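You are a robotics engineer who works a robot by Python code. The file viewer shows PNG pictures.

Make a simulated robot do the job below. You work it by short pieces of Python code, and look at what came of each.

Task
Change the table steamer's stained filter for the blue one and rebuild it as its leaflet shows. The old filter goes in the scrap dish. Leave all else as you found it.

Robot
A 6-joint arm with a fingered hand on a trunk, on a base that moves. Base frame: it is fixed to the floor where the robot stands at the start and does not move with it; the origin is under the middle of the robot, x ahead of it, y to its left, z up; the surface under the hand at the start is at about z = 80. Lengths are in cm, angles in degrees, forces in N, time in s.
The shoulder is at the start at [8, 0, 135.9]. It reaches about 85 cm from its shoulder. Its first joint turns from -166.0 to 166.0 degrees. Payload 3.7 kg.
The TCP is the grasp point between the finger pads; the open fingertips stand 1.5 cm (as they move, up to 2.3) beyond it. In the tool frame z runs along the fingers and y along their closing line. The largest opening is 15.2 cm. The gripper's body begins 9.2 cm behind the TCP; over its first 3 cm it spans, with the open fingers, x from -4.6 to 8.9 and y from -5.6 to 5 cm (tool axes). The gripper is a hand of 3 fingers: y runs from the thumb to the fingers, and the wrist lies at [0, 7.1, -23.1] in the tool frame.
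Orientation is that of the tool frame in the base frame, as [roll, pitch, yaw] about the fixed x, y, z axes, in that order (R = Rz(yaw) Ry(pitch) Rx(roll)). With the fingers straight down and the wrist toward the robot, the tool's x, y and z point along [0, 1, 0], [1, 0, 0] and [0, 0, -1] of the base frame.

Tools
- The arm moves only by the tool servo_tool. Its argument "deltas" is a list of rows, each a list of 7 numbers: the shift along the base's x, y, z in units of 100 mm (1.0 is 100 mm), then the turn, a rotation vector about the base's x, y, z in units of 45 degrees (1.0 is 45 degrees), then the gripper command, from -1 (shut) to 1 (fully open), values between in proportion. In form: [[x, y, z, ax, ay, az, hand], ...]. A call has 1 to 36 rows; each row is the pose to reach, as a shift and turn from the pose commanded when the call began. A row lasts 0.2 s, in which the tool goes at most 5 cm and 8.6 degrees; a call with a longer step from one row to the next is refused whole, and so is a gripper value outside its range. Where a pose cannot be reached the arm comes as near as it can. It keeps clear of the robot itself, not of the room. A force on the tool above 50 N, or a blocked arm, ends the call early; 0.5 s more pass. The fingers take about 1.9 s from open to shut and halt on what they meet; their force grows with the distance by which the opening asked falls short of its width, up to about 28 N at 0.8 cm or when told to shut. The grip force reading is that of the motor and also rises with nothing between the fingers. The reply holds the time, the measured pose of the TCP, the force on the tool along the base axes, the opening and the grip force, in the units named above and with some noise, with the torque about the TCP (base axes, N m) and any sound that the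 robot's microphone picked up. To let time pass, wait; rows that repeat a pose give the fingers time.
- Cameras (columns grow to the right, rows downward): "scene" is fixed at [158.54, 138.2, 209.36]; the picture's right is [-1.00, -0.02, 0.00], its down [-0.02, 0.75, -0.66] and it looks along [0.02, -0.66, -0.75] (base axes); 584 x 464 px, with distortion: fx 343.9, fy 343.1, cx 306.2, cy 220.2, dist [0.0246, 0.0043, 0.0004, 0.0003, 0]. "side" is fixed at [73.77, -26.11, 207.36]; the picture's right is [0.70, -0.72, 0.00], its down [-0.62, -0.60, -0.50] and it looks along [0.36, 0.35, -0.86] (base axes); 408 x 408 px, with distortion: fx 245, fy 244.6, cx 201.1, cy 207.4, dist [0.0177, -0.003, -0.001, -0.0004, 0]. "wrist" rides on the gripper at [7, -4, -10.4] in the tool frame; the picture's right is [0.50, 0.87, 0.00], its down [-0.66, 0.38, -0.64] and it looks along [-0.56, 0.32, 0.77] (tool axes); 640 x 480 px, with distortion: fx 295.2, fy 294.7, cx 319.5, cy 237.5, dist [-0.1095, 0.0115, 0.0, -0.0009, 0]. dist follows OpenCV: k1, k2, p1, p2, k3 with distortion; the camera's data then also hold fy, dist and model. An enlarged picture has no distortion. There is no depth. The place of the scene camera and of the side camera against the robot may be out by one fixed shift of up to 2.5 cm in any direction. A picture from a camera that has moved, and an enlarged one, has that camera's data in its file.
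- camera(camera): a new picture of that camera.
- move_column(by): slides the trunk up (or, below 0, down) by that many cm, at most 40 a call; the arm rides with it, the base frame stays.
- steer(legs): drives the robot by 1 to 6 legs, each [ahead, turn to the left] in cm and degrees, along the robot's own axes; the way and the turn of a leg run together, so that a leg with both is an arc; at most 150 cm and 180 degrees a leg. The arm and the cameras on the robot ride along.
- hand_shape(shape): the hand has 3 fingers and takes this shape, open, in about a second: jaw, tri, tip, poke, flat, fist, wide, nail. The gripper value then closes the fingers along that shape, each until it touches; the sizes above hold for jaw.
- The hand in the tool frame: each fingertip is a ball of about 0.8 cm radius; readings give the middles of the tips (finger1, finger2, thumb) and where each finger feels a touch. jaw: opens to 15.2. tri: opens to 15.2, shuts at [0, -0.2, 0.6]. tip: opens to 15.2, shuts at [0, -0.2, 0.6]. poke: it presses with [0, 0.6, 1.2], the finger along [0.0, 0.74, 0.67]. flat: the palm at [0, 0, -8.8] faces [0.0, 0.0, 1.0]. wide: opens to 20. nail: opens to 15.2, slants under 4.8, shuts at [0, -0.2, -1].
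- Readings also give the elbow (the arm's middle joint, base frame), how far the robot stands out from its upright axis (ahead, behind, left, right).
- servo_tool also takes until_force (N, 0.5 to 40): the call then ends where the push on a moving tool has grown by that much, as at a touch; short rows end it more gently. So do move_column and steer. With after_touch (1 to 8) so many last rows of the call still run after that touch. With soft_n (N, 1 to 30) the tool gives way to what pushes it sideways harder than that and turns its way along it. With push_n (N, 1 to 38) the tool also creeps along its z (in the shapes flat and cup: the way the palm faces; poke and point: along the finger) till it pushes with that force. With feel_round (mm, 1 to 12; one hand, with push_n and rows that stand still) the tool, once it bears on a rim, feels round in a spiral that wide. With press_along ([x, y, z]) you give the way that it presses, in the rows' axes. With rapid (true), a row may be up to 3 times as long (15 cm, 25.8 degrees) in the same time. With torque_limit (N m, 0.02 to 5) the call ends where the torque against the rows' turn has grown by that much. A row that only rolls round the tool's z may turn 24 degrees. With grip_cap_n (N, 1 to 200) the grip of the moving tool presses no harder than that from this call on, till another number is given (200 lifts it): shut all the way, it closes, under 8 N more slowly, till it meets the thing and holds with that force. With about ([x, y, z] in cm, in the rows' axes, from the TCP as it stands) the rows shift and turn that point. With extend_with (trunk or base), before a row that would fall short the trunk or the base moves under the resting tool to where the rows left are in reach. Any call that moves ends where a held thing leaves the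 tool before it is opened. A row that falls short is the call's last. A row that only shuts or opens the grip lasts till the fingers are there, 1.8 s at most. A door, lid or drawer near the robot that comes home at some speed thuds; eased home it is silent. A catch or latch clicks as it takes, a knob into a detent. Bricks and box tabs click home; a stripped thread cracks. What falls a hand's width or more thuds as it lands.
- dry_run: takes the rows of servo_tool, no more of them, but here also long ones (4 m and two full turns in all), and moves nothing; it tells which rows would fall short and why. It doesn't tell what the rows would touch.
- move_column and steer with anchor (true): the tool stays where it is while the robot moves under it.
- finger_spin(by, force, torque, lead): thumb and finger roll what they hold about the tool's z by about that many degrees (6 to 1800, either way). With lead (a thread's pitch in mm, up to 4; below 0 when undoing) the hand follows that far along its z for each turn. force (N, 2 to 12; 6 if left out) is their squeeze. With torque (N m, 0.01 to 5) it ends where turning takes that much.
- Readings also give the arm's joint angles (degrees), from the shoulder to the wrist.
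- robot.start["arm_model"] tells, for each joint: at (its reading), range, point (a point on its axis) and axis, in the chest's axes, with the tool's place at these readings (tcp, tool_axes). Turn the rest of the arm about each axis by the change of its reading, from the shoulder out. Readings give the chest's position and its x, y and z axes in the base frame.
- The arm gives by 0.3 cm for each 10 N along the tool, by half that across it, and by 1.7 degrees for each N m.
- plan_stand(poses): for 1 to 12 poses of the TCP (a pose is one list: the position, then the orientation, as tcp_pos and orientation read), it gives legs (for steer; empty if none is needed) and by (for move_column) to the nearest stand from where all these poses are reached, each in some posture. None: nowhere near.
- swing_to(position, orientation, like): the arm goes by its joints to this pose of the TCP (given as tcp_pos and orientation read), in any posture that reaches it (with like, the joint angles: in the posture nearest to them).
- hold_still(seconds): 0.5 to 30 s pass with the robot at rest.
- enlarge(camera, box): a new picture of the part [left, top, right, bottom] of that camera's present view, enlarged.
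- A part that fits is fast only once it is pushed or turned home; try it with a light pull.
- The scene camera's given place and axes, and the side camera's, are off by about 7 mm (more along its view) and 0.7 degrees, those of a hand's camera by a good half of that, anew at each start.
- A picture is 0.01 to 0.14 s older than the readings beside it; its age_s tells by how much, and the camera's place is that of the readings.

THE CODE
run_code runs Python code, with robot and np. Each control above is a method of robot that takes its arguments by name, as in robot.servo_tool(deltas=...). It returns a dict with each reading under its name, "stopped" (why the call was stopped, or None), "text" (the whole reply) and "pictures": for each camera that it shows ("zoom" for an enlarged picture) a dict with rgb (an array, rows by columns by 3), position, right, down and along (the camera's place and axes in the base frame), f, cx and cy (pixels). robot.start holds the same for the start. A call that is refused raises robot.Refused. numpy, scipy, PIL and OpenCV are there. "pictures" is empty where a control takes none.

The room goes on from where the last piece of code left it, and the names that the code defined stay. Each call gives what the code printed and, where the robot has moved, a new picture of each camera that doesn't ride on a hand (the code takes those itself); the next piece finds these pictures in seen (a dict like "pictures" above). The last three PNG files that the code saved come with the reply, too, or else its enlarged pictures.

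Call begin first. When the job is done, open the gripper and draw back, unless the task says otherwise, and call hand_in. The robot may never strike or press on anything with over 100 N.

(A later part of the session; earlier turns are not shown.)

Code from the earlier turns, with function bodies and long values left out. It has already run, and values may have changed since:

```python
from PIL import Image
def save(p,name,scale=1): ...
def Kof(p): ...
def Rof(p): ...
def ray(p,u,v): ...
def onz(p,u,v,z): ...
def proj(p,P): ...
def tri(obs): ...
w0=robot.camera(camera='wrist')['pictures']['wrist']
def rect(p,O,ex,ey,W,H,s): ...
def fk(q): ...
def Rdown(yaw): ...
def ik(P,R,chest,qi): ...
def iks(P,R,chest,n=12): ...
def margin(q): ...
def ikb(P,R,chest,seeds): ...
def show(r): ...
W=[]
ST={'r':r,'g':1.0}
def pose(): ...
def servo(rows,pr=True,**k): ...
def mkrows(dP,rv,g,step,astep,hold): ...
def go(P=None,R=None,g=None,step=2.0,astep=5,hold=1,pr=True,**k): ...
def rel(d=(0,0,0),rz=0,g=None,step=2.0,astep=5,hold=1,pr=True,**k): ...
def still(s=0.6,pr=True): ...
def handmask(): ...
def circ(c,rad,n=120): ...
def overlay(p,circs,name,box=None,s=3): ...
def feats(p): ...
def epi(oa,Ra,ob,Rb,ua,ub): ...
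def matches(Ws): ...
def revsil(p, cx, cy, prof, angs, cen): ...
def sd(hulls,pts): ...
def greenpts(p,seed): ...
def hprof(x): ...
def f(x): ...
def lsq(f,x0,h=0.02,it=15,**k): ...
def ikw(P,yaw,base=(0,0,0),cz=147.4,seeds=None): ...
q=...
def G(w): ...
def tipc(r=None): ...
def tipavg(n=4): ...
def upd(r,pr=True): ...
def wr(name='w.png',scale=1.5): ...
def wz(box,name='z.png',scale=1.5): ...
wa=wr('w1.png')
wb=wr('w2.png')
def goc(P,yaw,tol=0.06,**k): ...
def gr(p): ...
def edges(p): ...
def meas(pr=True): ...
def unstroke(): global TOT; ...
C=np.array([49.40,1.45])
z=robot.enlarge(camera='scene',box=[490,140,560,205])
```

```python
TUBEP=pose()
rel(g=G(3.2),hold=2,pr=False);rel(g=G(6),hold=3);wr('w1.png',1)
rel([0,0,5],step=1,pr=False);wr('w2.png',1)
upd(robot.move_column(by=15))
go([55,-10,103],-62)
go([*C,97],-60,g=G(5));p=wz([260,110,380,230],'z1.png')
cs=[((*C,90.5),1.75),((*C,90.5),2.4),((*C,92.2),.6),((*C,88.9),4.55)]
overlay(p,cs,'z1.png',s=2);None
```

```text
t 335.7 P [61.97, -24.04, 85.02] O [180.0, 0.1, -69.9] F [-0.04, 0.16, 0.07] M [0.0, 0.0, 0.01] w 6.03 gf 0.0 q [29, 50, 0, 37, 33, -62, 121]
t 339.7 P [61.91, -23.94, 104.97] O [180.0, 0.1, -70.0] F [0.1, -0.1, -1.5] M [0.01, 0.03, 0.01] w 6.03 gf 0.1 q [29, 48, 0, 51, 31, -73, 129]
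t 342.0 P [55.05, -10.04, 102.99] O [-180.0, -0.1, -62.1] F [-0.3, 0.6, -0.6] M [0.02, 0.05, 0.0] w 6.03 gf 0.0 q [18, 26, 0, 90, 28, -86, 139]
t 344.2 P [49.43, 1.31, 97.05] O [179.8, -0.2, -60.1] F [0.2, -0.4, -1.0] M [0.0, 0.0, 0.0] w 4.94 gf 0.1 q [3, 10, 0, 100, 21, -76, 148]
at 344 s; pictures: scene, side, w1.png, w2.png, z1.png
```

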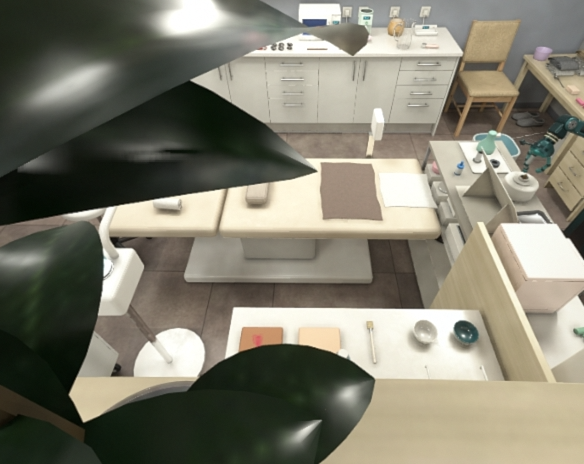

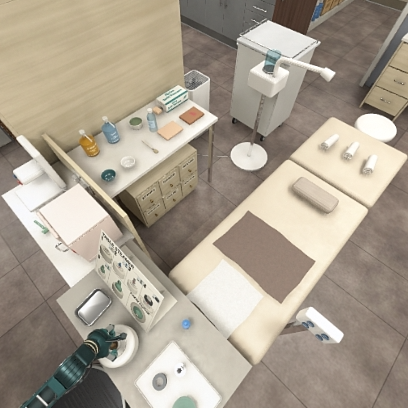

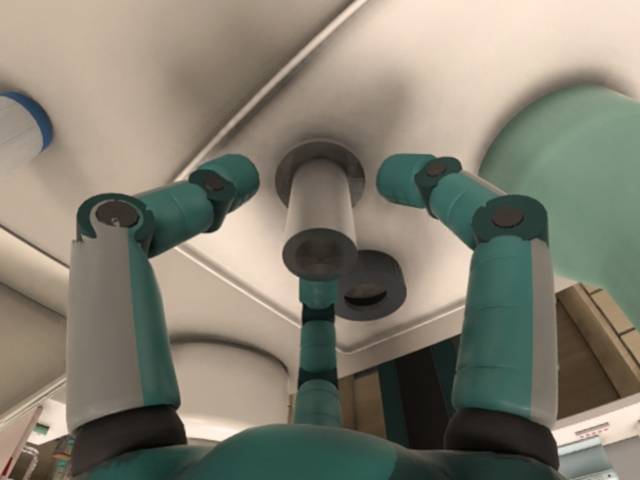

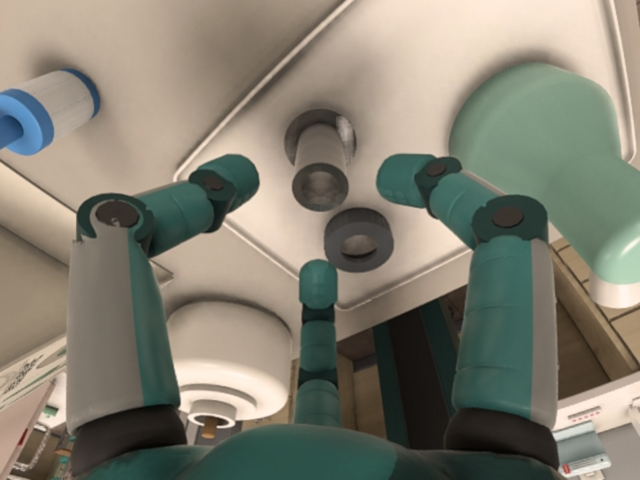

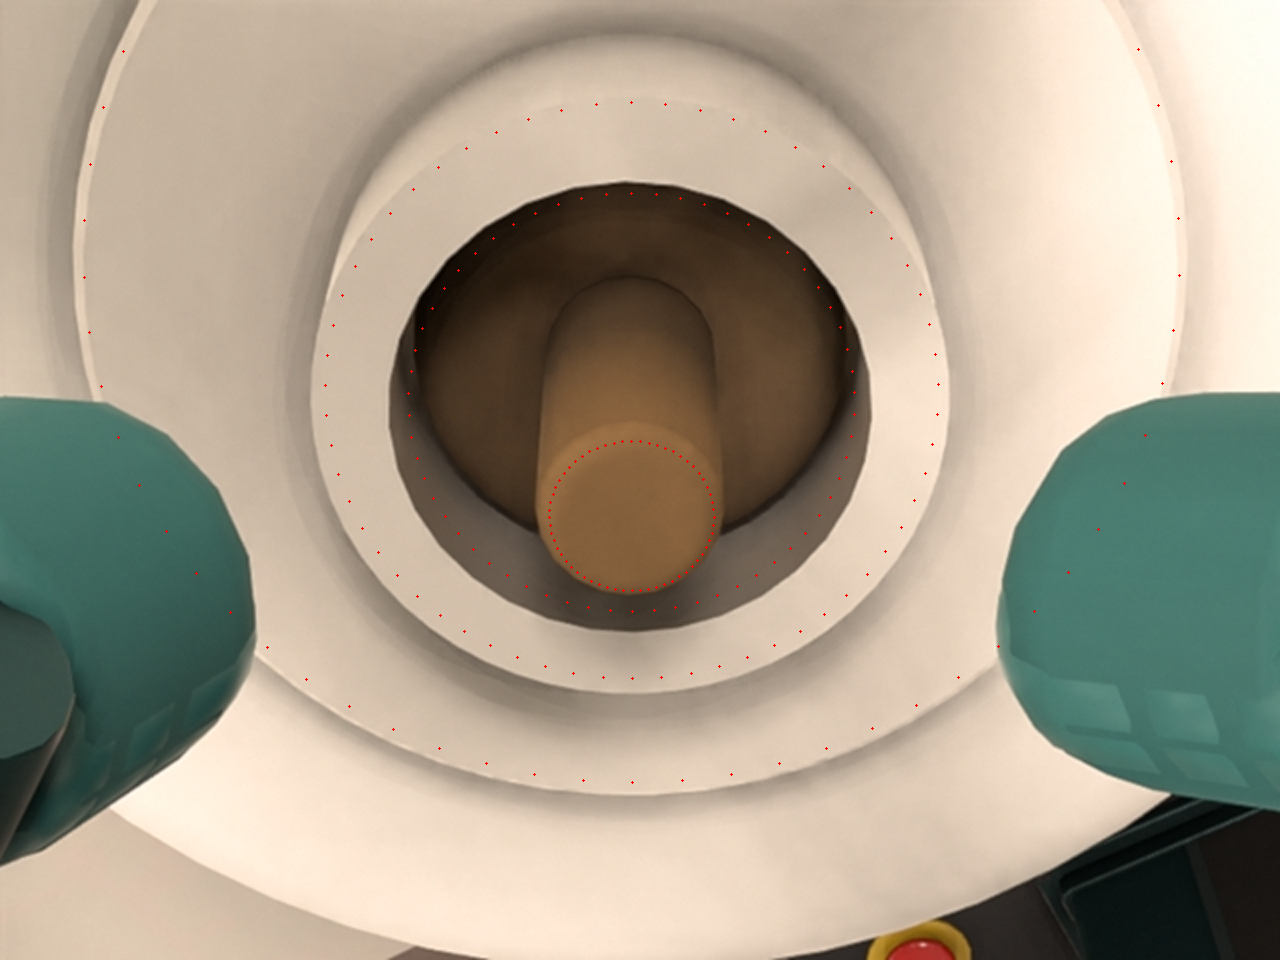

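```python
zOld=p
go([*C,93.5],-60,g=G(2.8),hold=4)
rel([0,0,-2.0],step=0.1,until_force=3);still()
rel([0,0,0.15],hold=2)
rel(g=-1,grip_cap_n=5,hold=2);o=tipavg(3);print(ST['r'].get('touch'));wr();zOldG=wz([250,130,390,270],'z1.png')
```

```text
t 345.4 P [49.29, 1.46, 93.6] O [-179.9, 0.1, -60.0] F [-0.04, 0.07, 0.03] M [-0.01, 0.0, -0.02] w 2.86 gf 0.0 q [4, 9, 0, 94, 22, -69, 145]
t 348.9 P [49.41, 1.64, 92.27] O [-179.9, 0.1, -59.9] F [1.0, -0.7, 1.5] M [-0.03, -0.02, -0.03] w 2.94 gf 0.0 q [3, 9, 0, 91, 23, -67, 144]
   | stopped in row 15: the force on the tool changed by as much as was asked; the commanded pose now lies on the row's line, as far along as the tool got
t 349.5 P [49.38, 1.59, 92.19] O [-179.9, 0.1, -60.0] F [-0.06, -0.41, 1.22] M [-0.05, 0.02, 0.01] w 2.84 gf 0.1 q [3, 9, 0, 91, 23, -67, 144]
t 350.4 P [49.41, 1.49, 92.46] O [-179.9, 0.1, -60.0] F [-0.06, -0.09, -0.14] M [0.0, -0.01, 0.03] w 2.91 gf 0.0 q [3, 9, 0, 91, 23, -67, 144]
t 352.0 P [49.42, 1.48, 92.44] O [-179.9, 0.1, -59.9] F [-0.08, -0.27, -0.12] M [-0.01, 0.02, 0.02] w 0.98 gf 3.6 q [3, 9, 0, 91, 23, -67, 144]
tipc tool [-0.04 -0.06] rad 1.29 world [49.47  1.54 92.43] F [ 0.02 -0.38 -0.11]
[[0.6, 0.3, 0.71], [-0.59, 0.21, 0.58], [-0.03, -0.71, 0.58]]
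at 354 s; pictures: scene, side, w.png, z1.png
```

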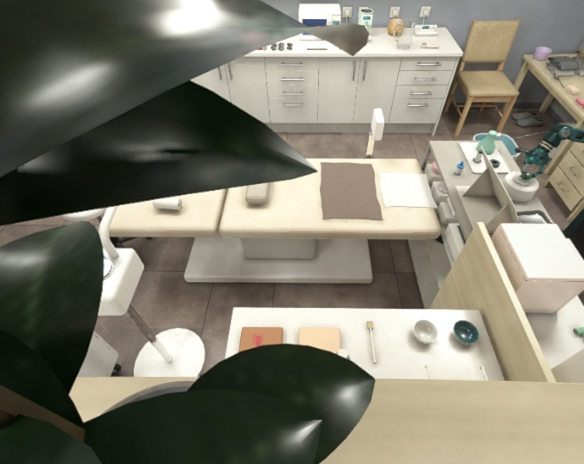

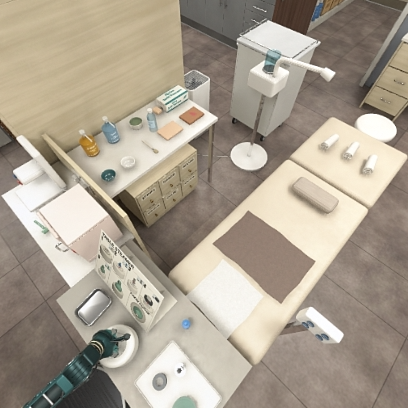

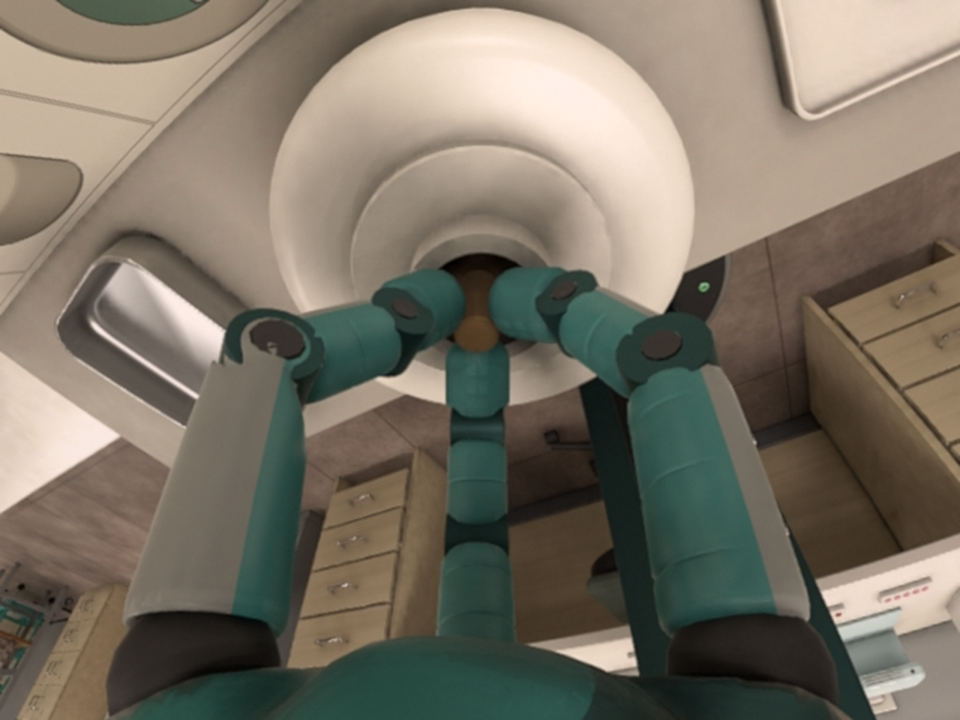

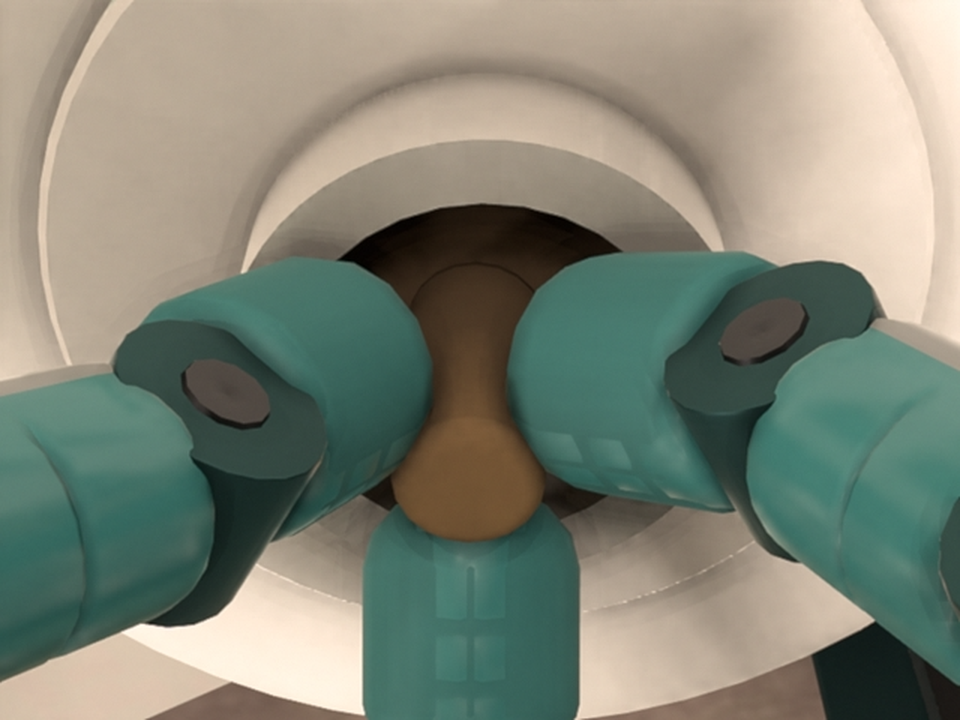

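```python
print('old stem top',tri([(zOld,630/2,510/2),(zOldG,468/1.5,478/1.5)]))
rel(g=-1,grip_cap_n=12,hold=3);OLD0=pose()
rel([0,0,1.2],step=0.12,until_force=8);still();wz([250,130,390,270],'z1.png');None
```

```text
old stem top (array([49.74,  1.29, 92.81]), [0.03, 0.03])
t 354.8 P [49.43, 1.47, 92.41] O [-179.9, 0.1, -60.0] F [-0.14, -0.2, -0.11] M [0.01, -0.01, 0.01] w 0.96 gf 8.2 q [3, 9, 0, 91, 23, -67, 144]
t 357.5 P [49.45, 1.49, 93.6] O [-179.9, 0.1, -60.0] F [1.0, -0.1, -0.1] M [0.01, -0.01, 0.0] w 0.95 gf 12.1 q [3, 10, 0, 94, 22, -70, 145]
t 358.1 P [49.45, 1.49, 93.6] O [-179.9, 0.1, -60.0] F [0.1, -0.58, -0.44] M [-0.01, 0.02, -0.01] w 0.92 gf 11.9 q [3, 10, 0, 94, 22, -70, 145]
at 358 s; pictures: scene, side, z1.png
```

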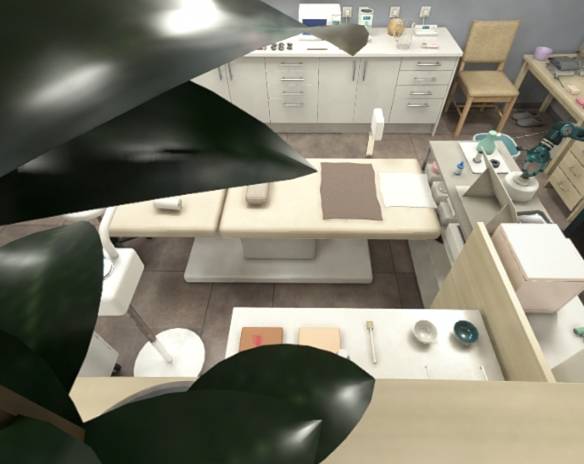

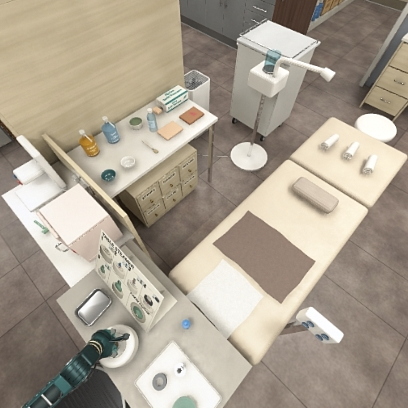

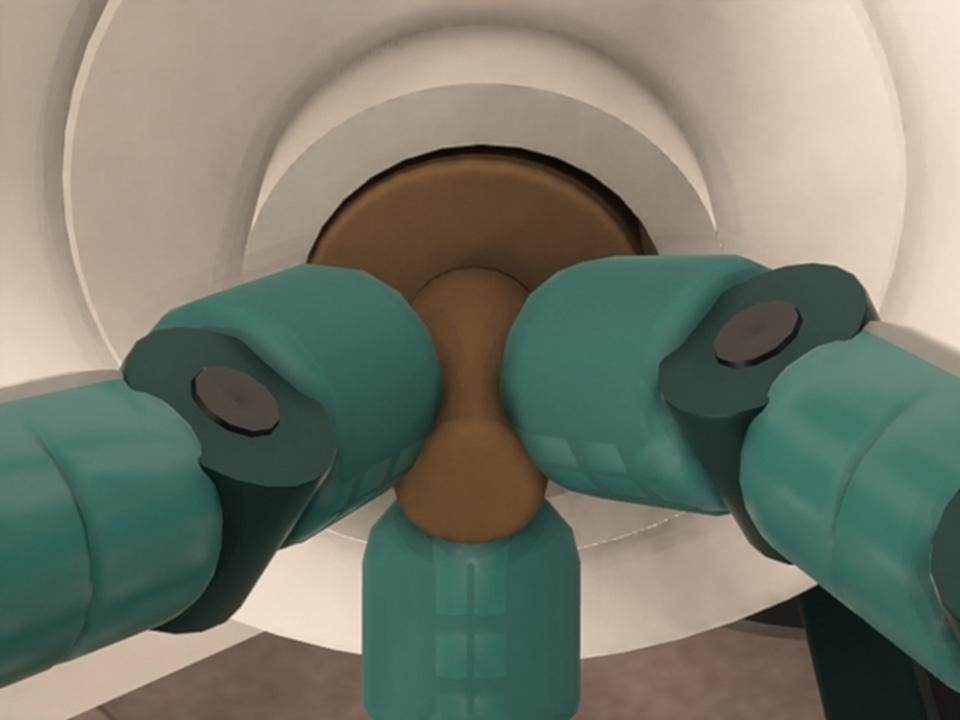

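```python
rel([0,0,8.5],step=0.6,until_force=4);still();wr('w1.png')
z=robot.enlarge(camera='scene',box=[490,140,560,205]);save(z['pictures']['zoom'],'z1.png',1.3)
print('dish',onz(W[1],308/1.5,252/1.5,82),onz(w0,408/1.5,165/1.5,82))
print(ikw([50.4,23.6,102],-35),ikw([50.4,23.6,89],-35,cz=140))
go([50.4,23.6,102],-35,step=1.2,astep=3);wr('w2.png')
```

```text
t 362.2 P [49.29, 1.67, 102.13] O [-179.9, 0.1, -60.0] F [-0.3, -0.4, -1.2] M [0.02, 0.0, -0.04] w 0.93 gf 11.6 q [3, 13, 0, 108, 21, -86, 152]
t 362.8 P [49.29, 1.67, 102.13] O [-179.9, 0.1, -60.0] F [-0.37, -0.05, -0.58] M [0.04, 0.02, -0.01] w 0.99 gf 11.2 q [3, 13, 0, 108, 21, -86, 152]
dish [51.45 21.82 82.  ] [50.3  24.04 82.  ]
[-24.93  23.77   0.    90.29  19.18 -78.73 152.19] [-24.93  21.92   0.    80.93  20.31 -68.16 148.24]
t 367.3 P [50.6, 23.43, 102.06] O [179.8, 0.2, -35.1] F [0.0, 0.8, -0.5] M [0.01, 0.05, 0.03] w 0.93 gf 8.1 q [-25, 24, 0, 90, 19, -79, 152]
at 367 s; pictures: scene, side, w1.png, z1.png, w2.png
```

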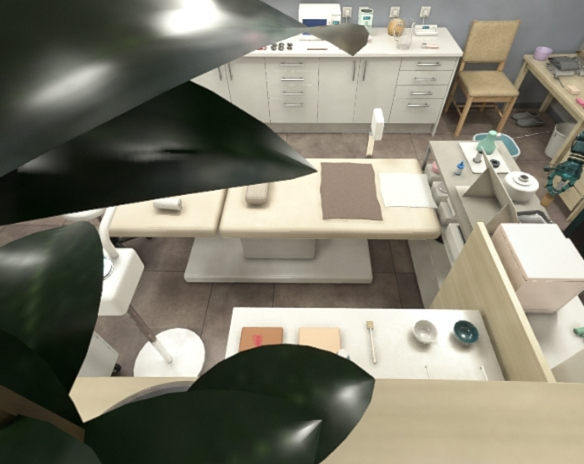

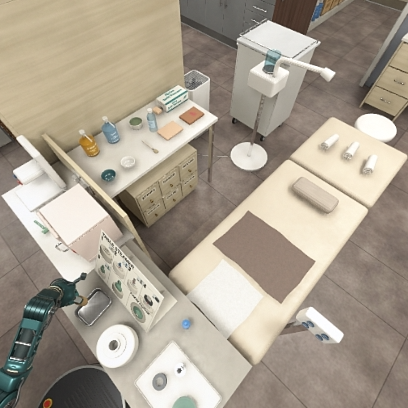

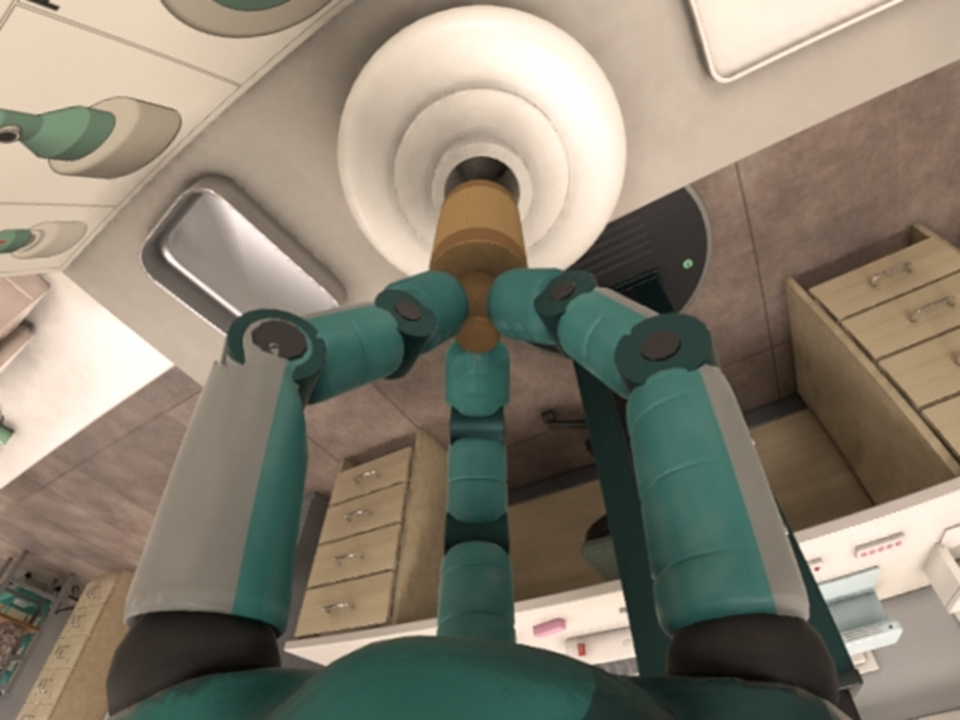

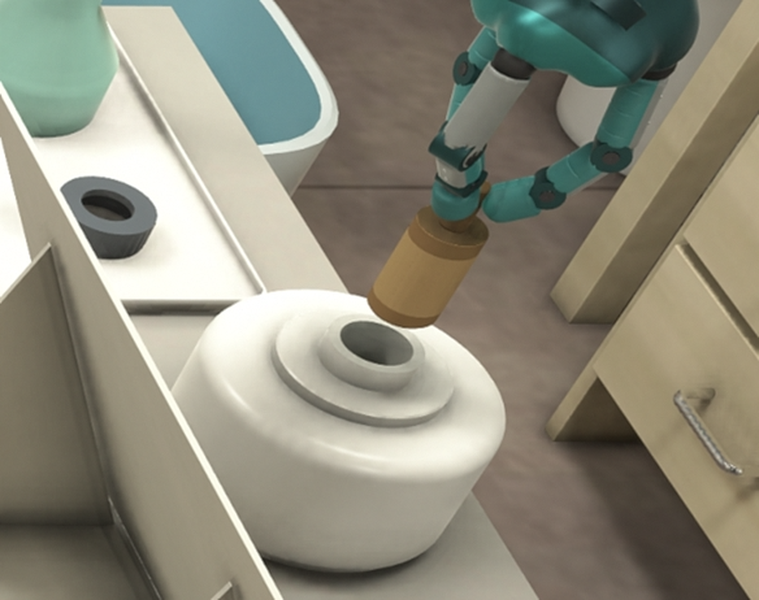

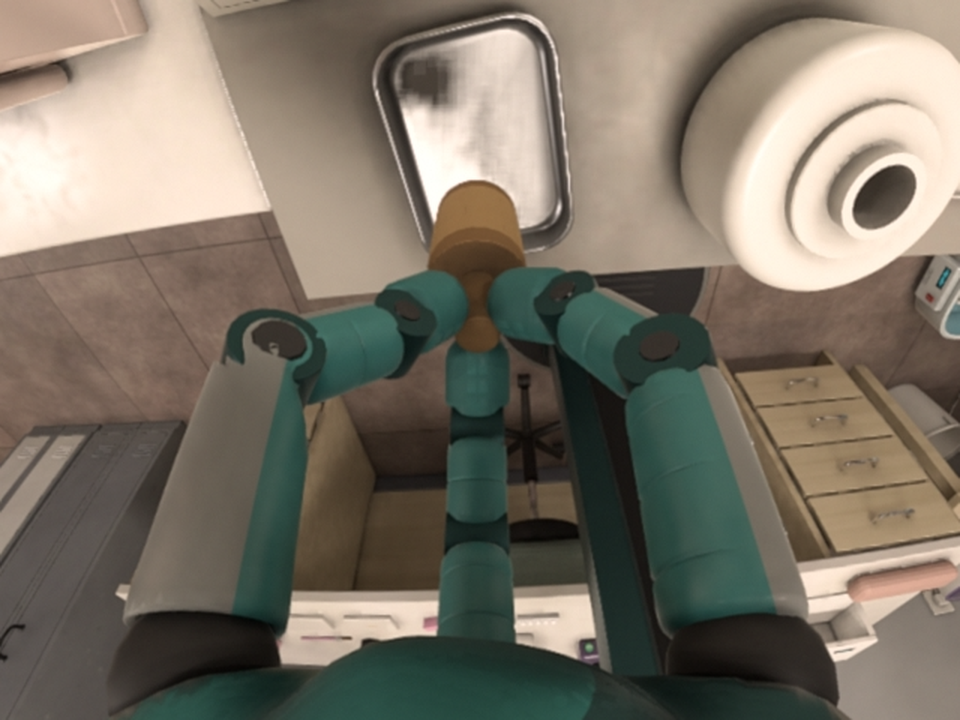

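```python
p=W[-1];print([onz(p,u/1.5,v/1.5,82.5) for u,v in [(380,48),(540,12),(572,240),(430,265)]])
upd(robot.move_column(by=-8))
go([50.4,23.8,90.5],-35,step=1)
go([50.4,23.8,86.5],-35,step=0.15,until_force=2.5);still();wr()
```

```text
[array([56.93, 28.42, 82.5 ]), array([57.89, 19.21, 82.5 ]), array([43.64, 17.13, 82.5 ]), array([42.52, 27.74, 82.5 ])]
t 368.8 P [50.47, 23.48, 94.1] O [179.8, 0.1, -34.8] F [-0.5, 0.2, -0.9] M [-0.06, 0.01, 0.02] w 0.94 gf 8.1 q [-25, 24, 0, 90, 20, -79, 152]
t 370.3 P [50.41, 23.83, 90.4] O [-179.9, -0.2, -35.1] F [0.4, -0.2, -0.8] M [-0.01, -0.03, 0.0] w 0.94 gf 8.4 q [-25, 22, 0, 85, 19, -72, 150]
t 373.0 P [50.54, 23.81, 89.21] O [-179.9, -0.3, -35.1] F [0.4, 0.6, 0.4] M [0.01, -0.02, -0.04] w 0.94 gf 10.6 q [-25, 22, 0, 82, 20, -69, 149]
   | stopped in row 11: the force on the tool changed by as much as was asked; the commanded pose now lies on the row's line, as far along as the tool got
t 373.6 P [50.54, 23.81, 89.21] O [-179.9, -0.3, -35.1] F [0.35, -0.07, 0.55] M [0.0, 0.02, 0.01] w 0.99 gf 8.2 q [-25, 22, 0, 82, 20, -69, 149]
at 374 s; pictures: scene, side, w.png
```

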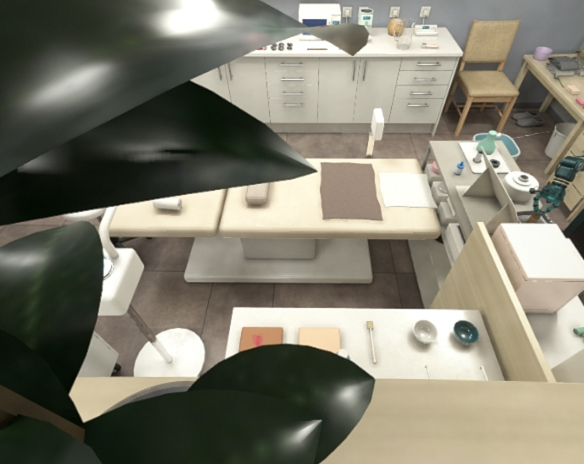

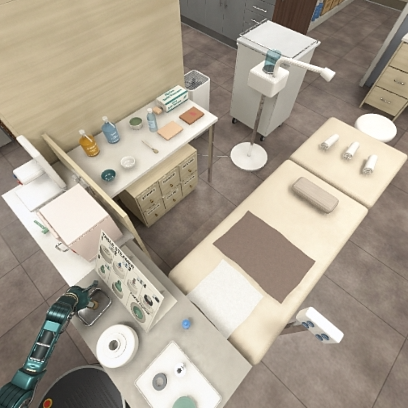

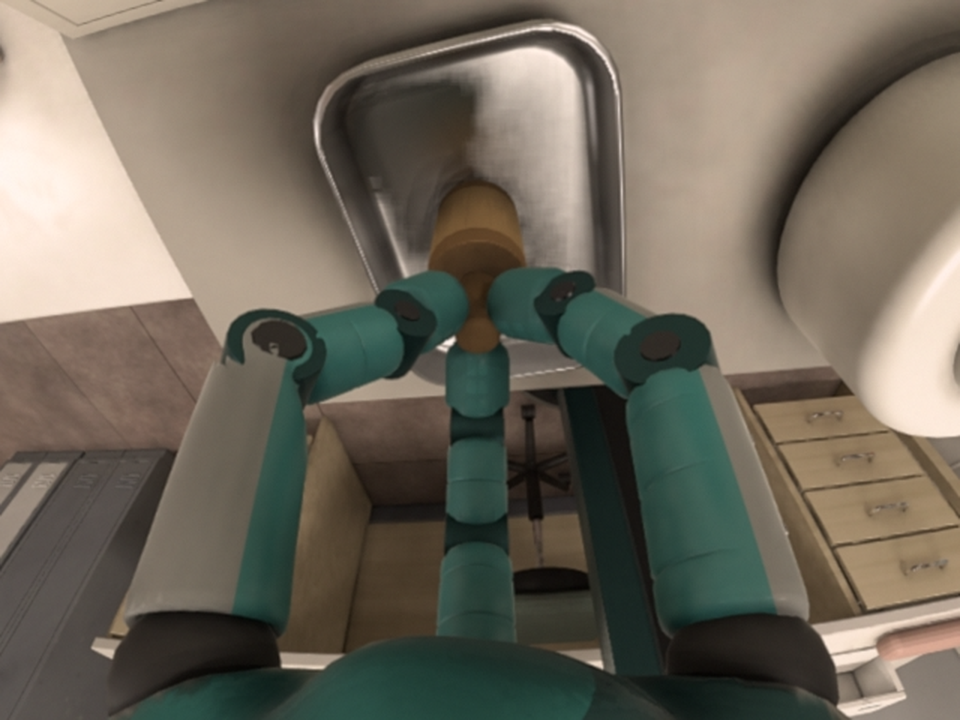

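```python
rel(g=G(1.8),hold=2,pr=False);rel(g=G(5),hold=3)
rel([0,0,4],step=1,pr=False);wr('w1.png',1)
upd(robot.move_column(by=8))
go([*C,102],-55)
go([45,6,100],-55);wWell=wz([250,30,390,170],'z1.png')
print(robot.plan_stand(poses=[[76.1,-14.2,88,180,0,-75],[76.1,-14.2,97,180,0,-75]])['text'])
```

```text
t 376.6 P [50.53, 23.81, 89.18] O [-179.9, -0.3, -35.1] F [-0.06, 0.06, 0.0] M [0.0, -0.03, 0.01] w 4.99 gf 0.0 q [-25, 22, 0, 82, 20, -69, 149]
t 379.4 P [50.34, 23.71, 101.0] O [-179.9, -0.2, -35.1] F [0.1, -0.1, -0.4] M [0.02, 0.0, 0.0] w 5.02 gf 0.0 q [-25, 23, 0, 89, 19, -77, 152]
t 382.4 P [49.34, 1.51, 102.15] O [-179.7, 0.3, -54.9] F [0.1, -0.4, 0.0] M [0.0, -0.01, -0.01] w 5.02 gf 0.1 q [4, 13, 0, 107, 24, -87, 147]
t 383.6 P [45.06, 6.09, 100.02] O [180.0, -0.3, -55.1] F [0.9, 0.0, 0.5] M [-0.01, 0.01, -0.01] w 5.02 gf 0.1 q [-4, 5, 0, 113, 20, -83, 152]
legs: [[0.0, -63.4], [16.77, 0.0], [0.0, 63.4]]
by: -30.0
at 384 s; pictures: scene, side, w1.png, z1.png
```

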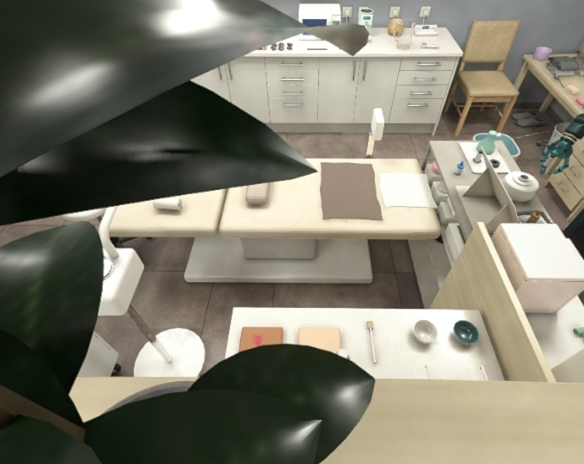

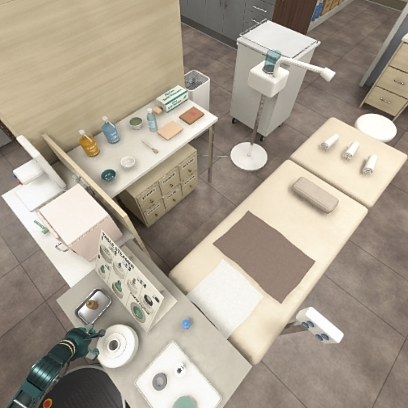

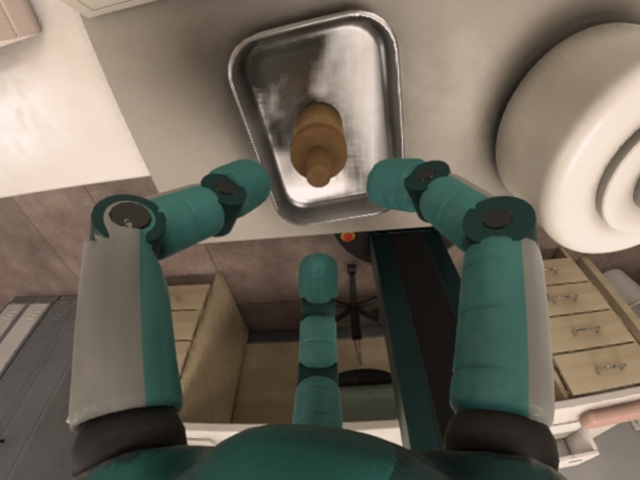

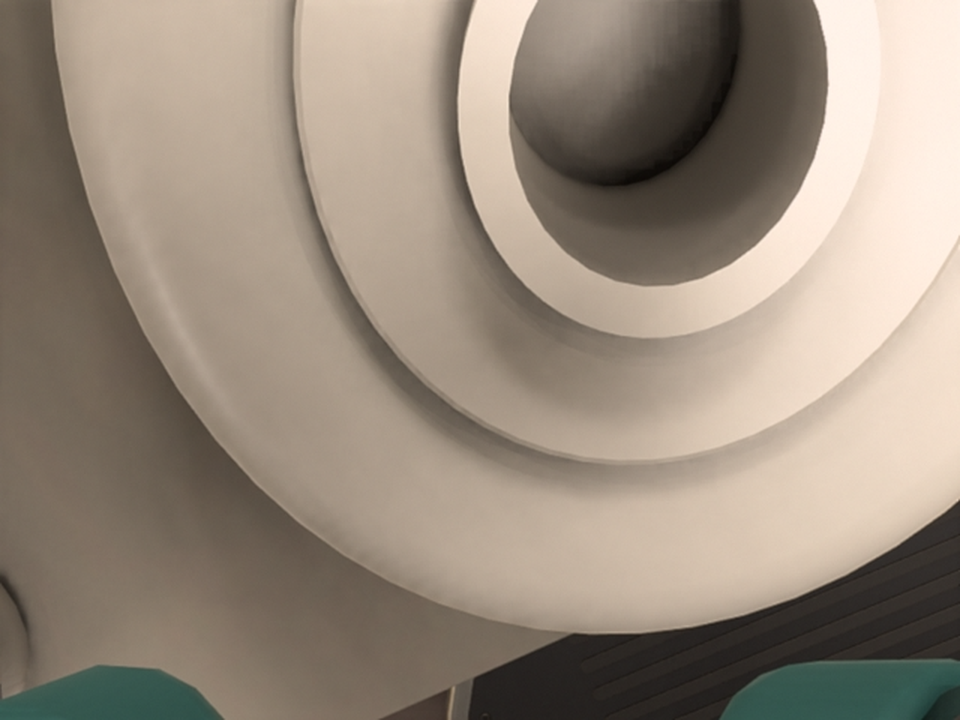

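```python
p=W[1]
print('estop',tri([(W[0],543/1.5,303/1.5),(W[1],549/1.5,312/1.5),(W[2],555/1.5,336/1.5),(wa,536/1.5,348/1.5),(wb,489/1.5,334/1.5)]))
go([44,-12,104],-50);p=wr('w1.png')
z=robot.enlarge(camera='side',box=[20,330,140,408])['pictures']['zoom'];save(z,'z1.png',2)
z2=robot.enlarge(camera='scene',box=[400,130,500,290])['pictures']['zoom'];save(z2,'z2.png',1.5)
```

```text
estop (array([-6.99, 18.8 , 24.77]), [0.17, 0.08, 0.3, 0.13, 0.27])
t 386.2 P [44.03, -12.01, 103.83] O [-180.0, 0.3, -50.2] F [-0.1, -0.2, 0.3] M [0.03, 0.0, 0.0] w 5.02 gf 0.0 q [28, 14, 0, 111, 38, -104, 128]
at 386 s; pictures: scene, side, w1.png, z1.png, z2.png
```

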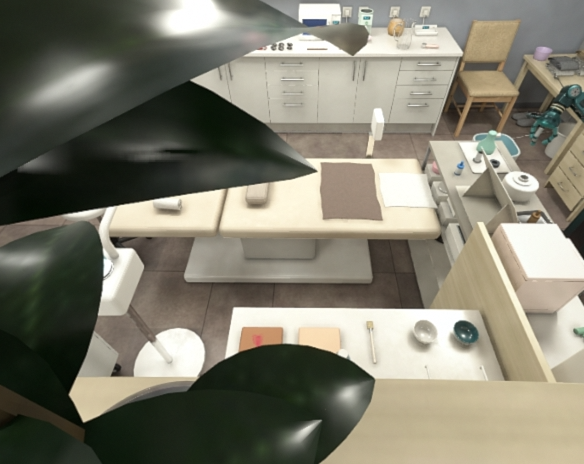

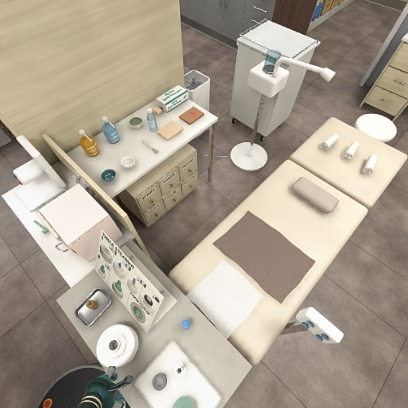

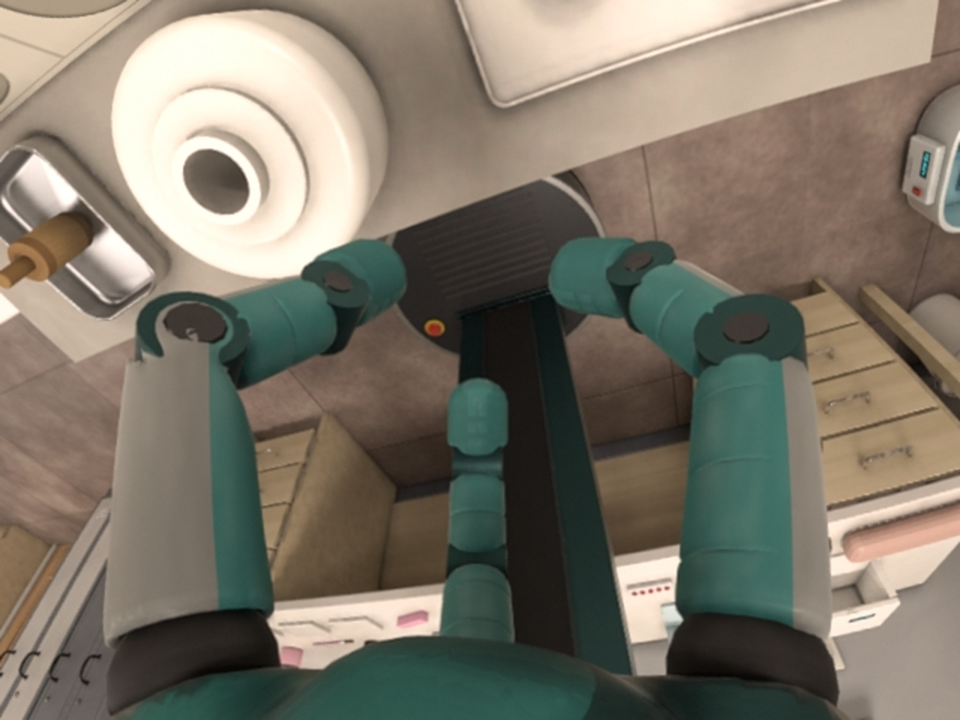

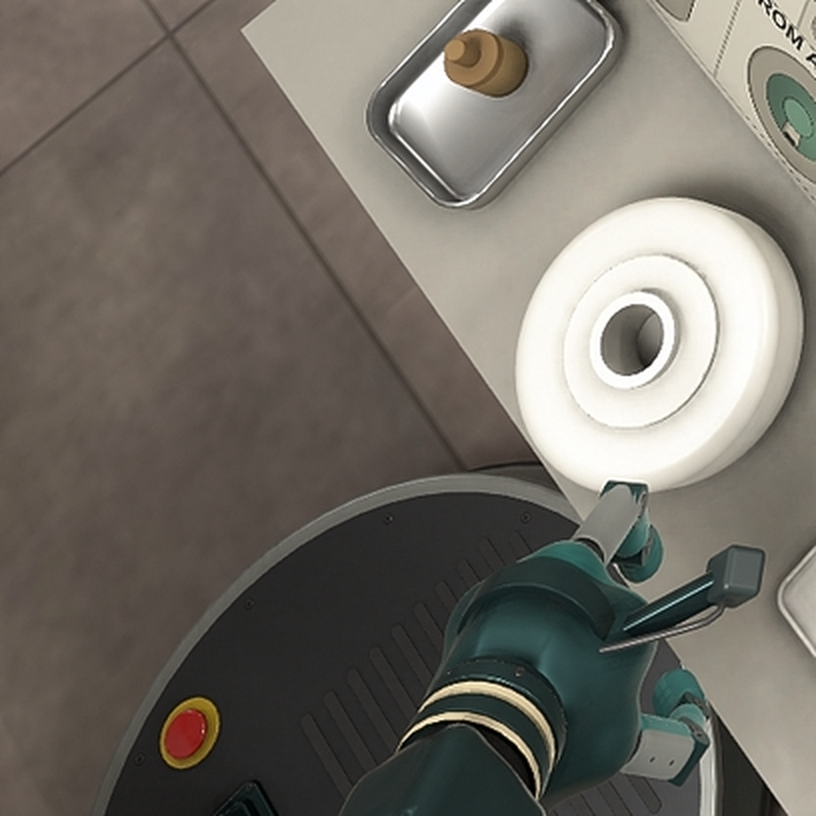

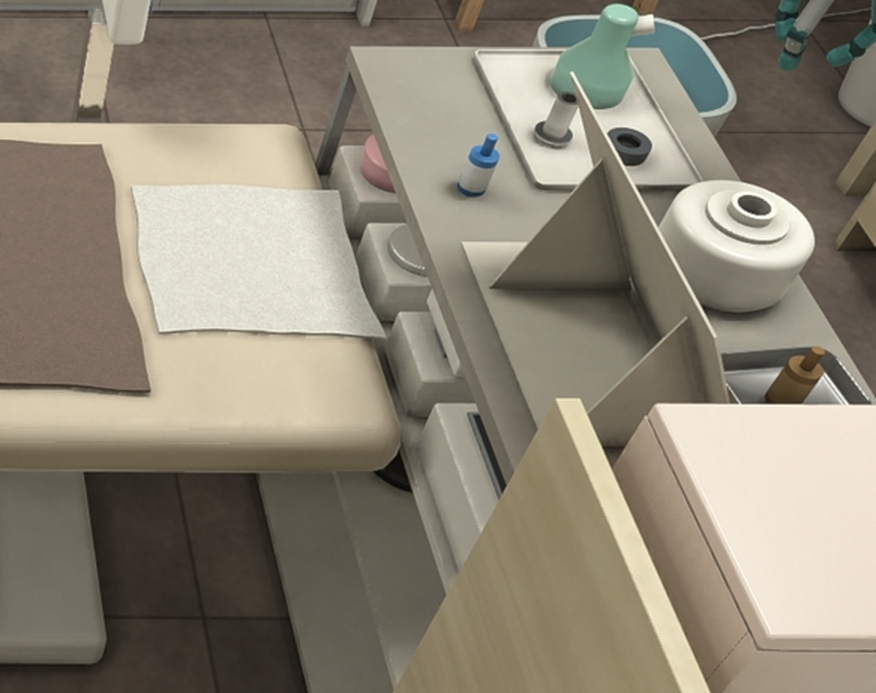

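```python
for uv in [(100,800),(200,620),(330,515),(460,474),(560,490),(715,720),(720,810)]:
    print(onz(z,uv[0]/2,uv[1]/2,23.5), 'dark', onz(z,540/2,467/2,8),onz(z,765/2,800/2,8))
for bx in [2,3,4,5,6]:
    for cz in [124,120,116]:
        print(bx,cz,[None if (q:=ikw([76.1,-14.2,z_],-80,(bx,0,-8),cz)) is None else (int(q[3]),int(margin(q))) for z_ in [87.5,93,99]])
```

```text
[-15.69  20.95  23.5 ] dark [19.87 17.78  8.  ] [ 19.49 -18.95   8.  ]
[-3.52 26.27 23.5 ] dark [19.87 17.78  8.  ] [ 19.49 -18.95   8.  ]
[ 8.63 24.93 23.5 ] dark [19.87 17.78  8.  ] [ 19.49 -18.95   8.  ]
[18.62 19.17 23.5 ] dark [19.87 17.78  8.  ] [ 19.49 -18.95   8.  ]
[24.32 11.55 23.5 ] dark [19.87 17.78  8.  ] [ 19.49 -18.95   8.  ]
[ 24.03 -12.11  23.5 ] dark [19.87 17.78  8.  ] [ 19.49 -18.95   8.  ]
[ 20.64 -17.3   23.5 ] dark [19.87 17.78  8.  ] [ 19.49 -18.95   8.  ]
2 124 [None, None, None]
2 120 [None, None, None]
2 116 [None, None, None]
3 124 [None, (23, 19), (31, 16)]
3 120 [(16, 14), (30, 17), (31, 15)]
3 116 [(28, 18), (31, 15), (27, 14)]
4 124 [(23, 21), (36, 17), (40, 15)]
4 120 [(34, 18), (40, 15), (40, 14)]
4 116 [(39, 16), (41, 14), (38, 13)]
5 124 [(36, 19), (44, 16), (47, 14)]
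5 120 [(42, 17), (47, 14), (47, 13)]
5 116 [(46, 15), (48, 13), (45, 12)]
6 124 [(44, 18), (50, 15), (53, 13)]
6 120 [(49, 16), (53, 14), (53, 12)]
6 116 [(52, 14), (53, 13), (52, 11)]
at 386 s; pictures: none, as the robot has not moved
```

```python
r=upd(robot.steer(legs=[[6,0]]));print(r['robot x, y, heading'],r['chest position'])
go([62,-17,112],-72)
r=upd(robot.move_column(by=-10))
go([70,-17,108],-75)
r=upd(robot.move_column(by=-12));print(r['chest position'],r['elbow'])
wB1=wr('w1.png')
go([76.1,-14.6,94],-75,step=1.2);wB2=wr('w2.png');print(ST['r']['elbow'])
```

```text
t 387.7 P [50.32, -12.09, 103.86] O [179.8, 0.3, -50.1] F [0.7, -0.4, 0.6] M [0.01, -0.02, 0.0] w 5.02 gf 0.0 q [28, 14, 0, 111, 38, -104, 128]
[5.98, 0.06, -0.1] [6.42, -0.04, 147.46]
t 389.7 P [61.87, -16.98, 112.18] O [179.9, -0.2, -71.8] F [0.1, -0.1, 0.5] M [0.0, -0.01, 0.01] w 5.02 gf 0.1 q [25, 36, 0, 93, 26, -96, 148]
t 391.5 P [61.62, -17.06, 102.3] O [180.0, -0.3, -71.8] F [-1.2, -0.4, 0.2] M [0.01, 0.03, -0.01] w 5.02 gf 0.1 q [25, 36, 0, 93, 26, -96, 147]
t 393.0 P [70.15, -17.04, 107.87] O [179.9, 0.1, -75.2] F [-0.6, -0.4, 0.1] M [0.0, -0.04, 0.0] w 5.02 gf 0.1 q [21, 52, 0, 72, 22, -90, 151]
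t 395.1 P [70.08, -16.89, 95.94] O [180.0, 0.0, -75.1] F [-1.0, 0.2, 0.1] M [0.01, -0.01, -0.04] w 5.02 gf 0.1 q [21, 52, 0, 72, 22, -90, 151]
[6.01, 0.02, 125.4] [41.15, -10.24, 107.56]
t 396.7 P [76.19, -14.61, 93.94] O [179.9, 0.0, -75.1] F [1.3, -0.2, -0.3] M [0.0, -0.05, 0.04] w 5.02 gf 0.1 q [16, 62, 0, 45, 20, -73, 149]
[44.51, -9.04, 112.8]
at 397 s; pictures: scene, side, w1.png, w2.png
```

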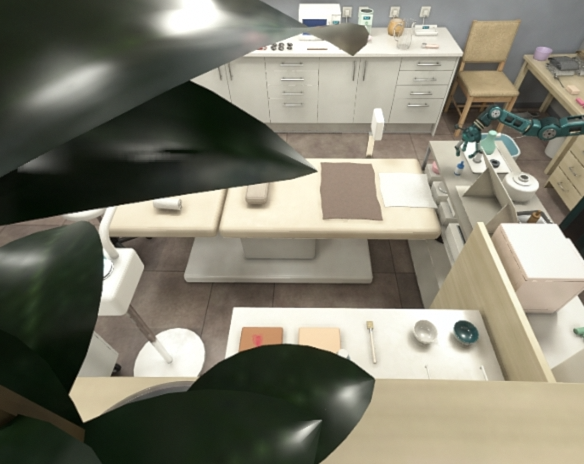

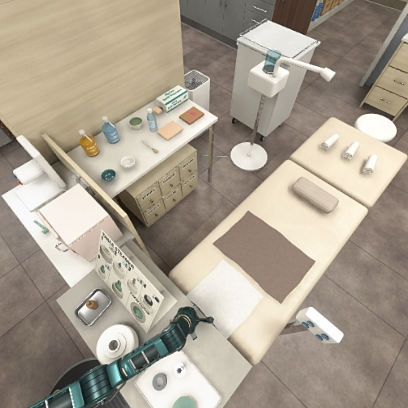

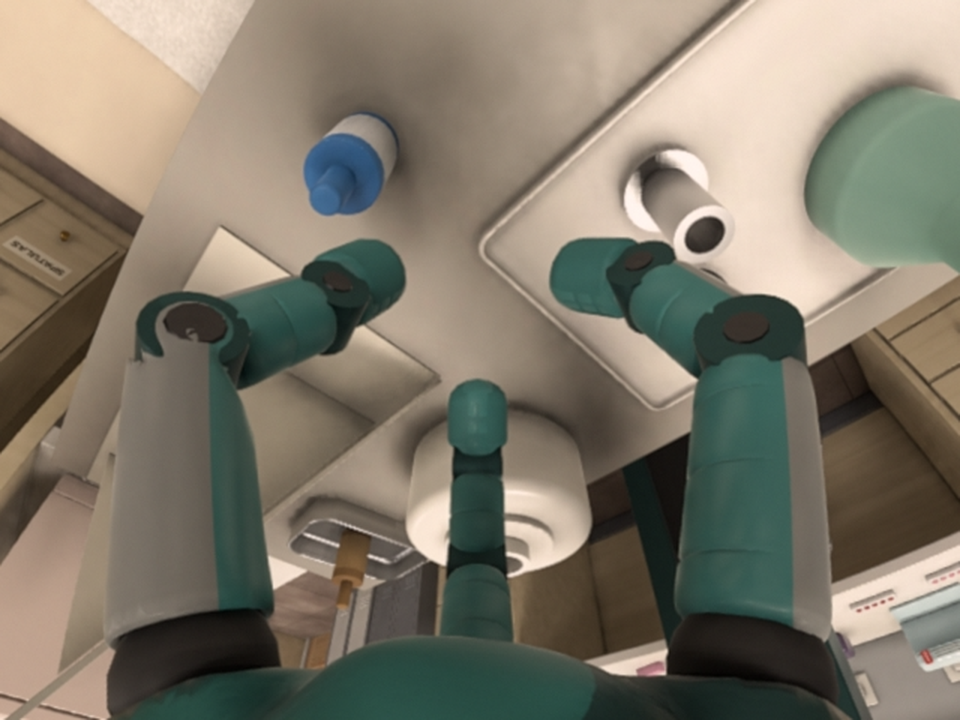

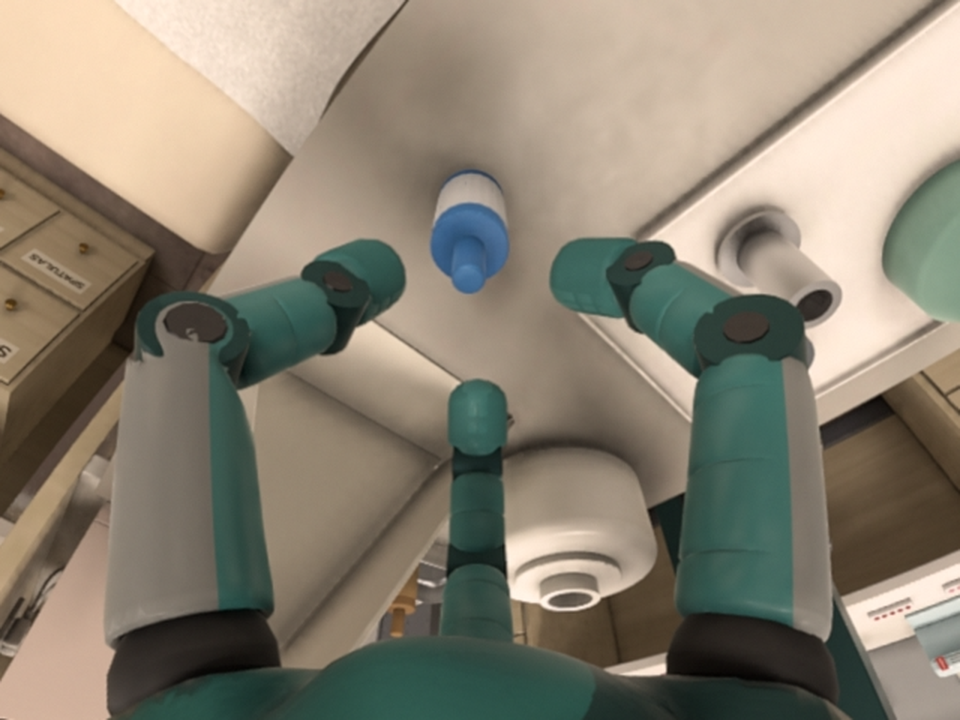

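```python
B,e=tri([(wB1,325/1.5,198/1.5),(wB2,468/1.5,278/1.5)]);print(B,e)
zB=wz([260,100,370,210],None)
cs=[(B,0.67),((*B[:2],B[2]-3),1.8),((*B[:2],B[2]-3),.67),((*B[:2],80),1.8)]
a=overlay(zB,cs,None,s=1.5 if 0 else 2);Image.fromarray(a).save('o1.png')
print(ikw([76.3,-13.8,88.6],-75,(6,0,0),122))
```

```text
[ 75.78 -13.56  88.51] [0.02, 0.02]
[ 15.71  60.56   0.    44.4   20.41 -70.36 148.4 ]
at 397 s; pictures: o1.png
```

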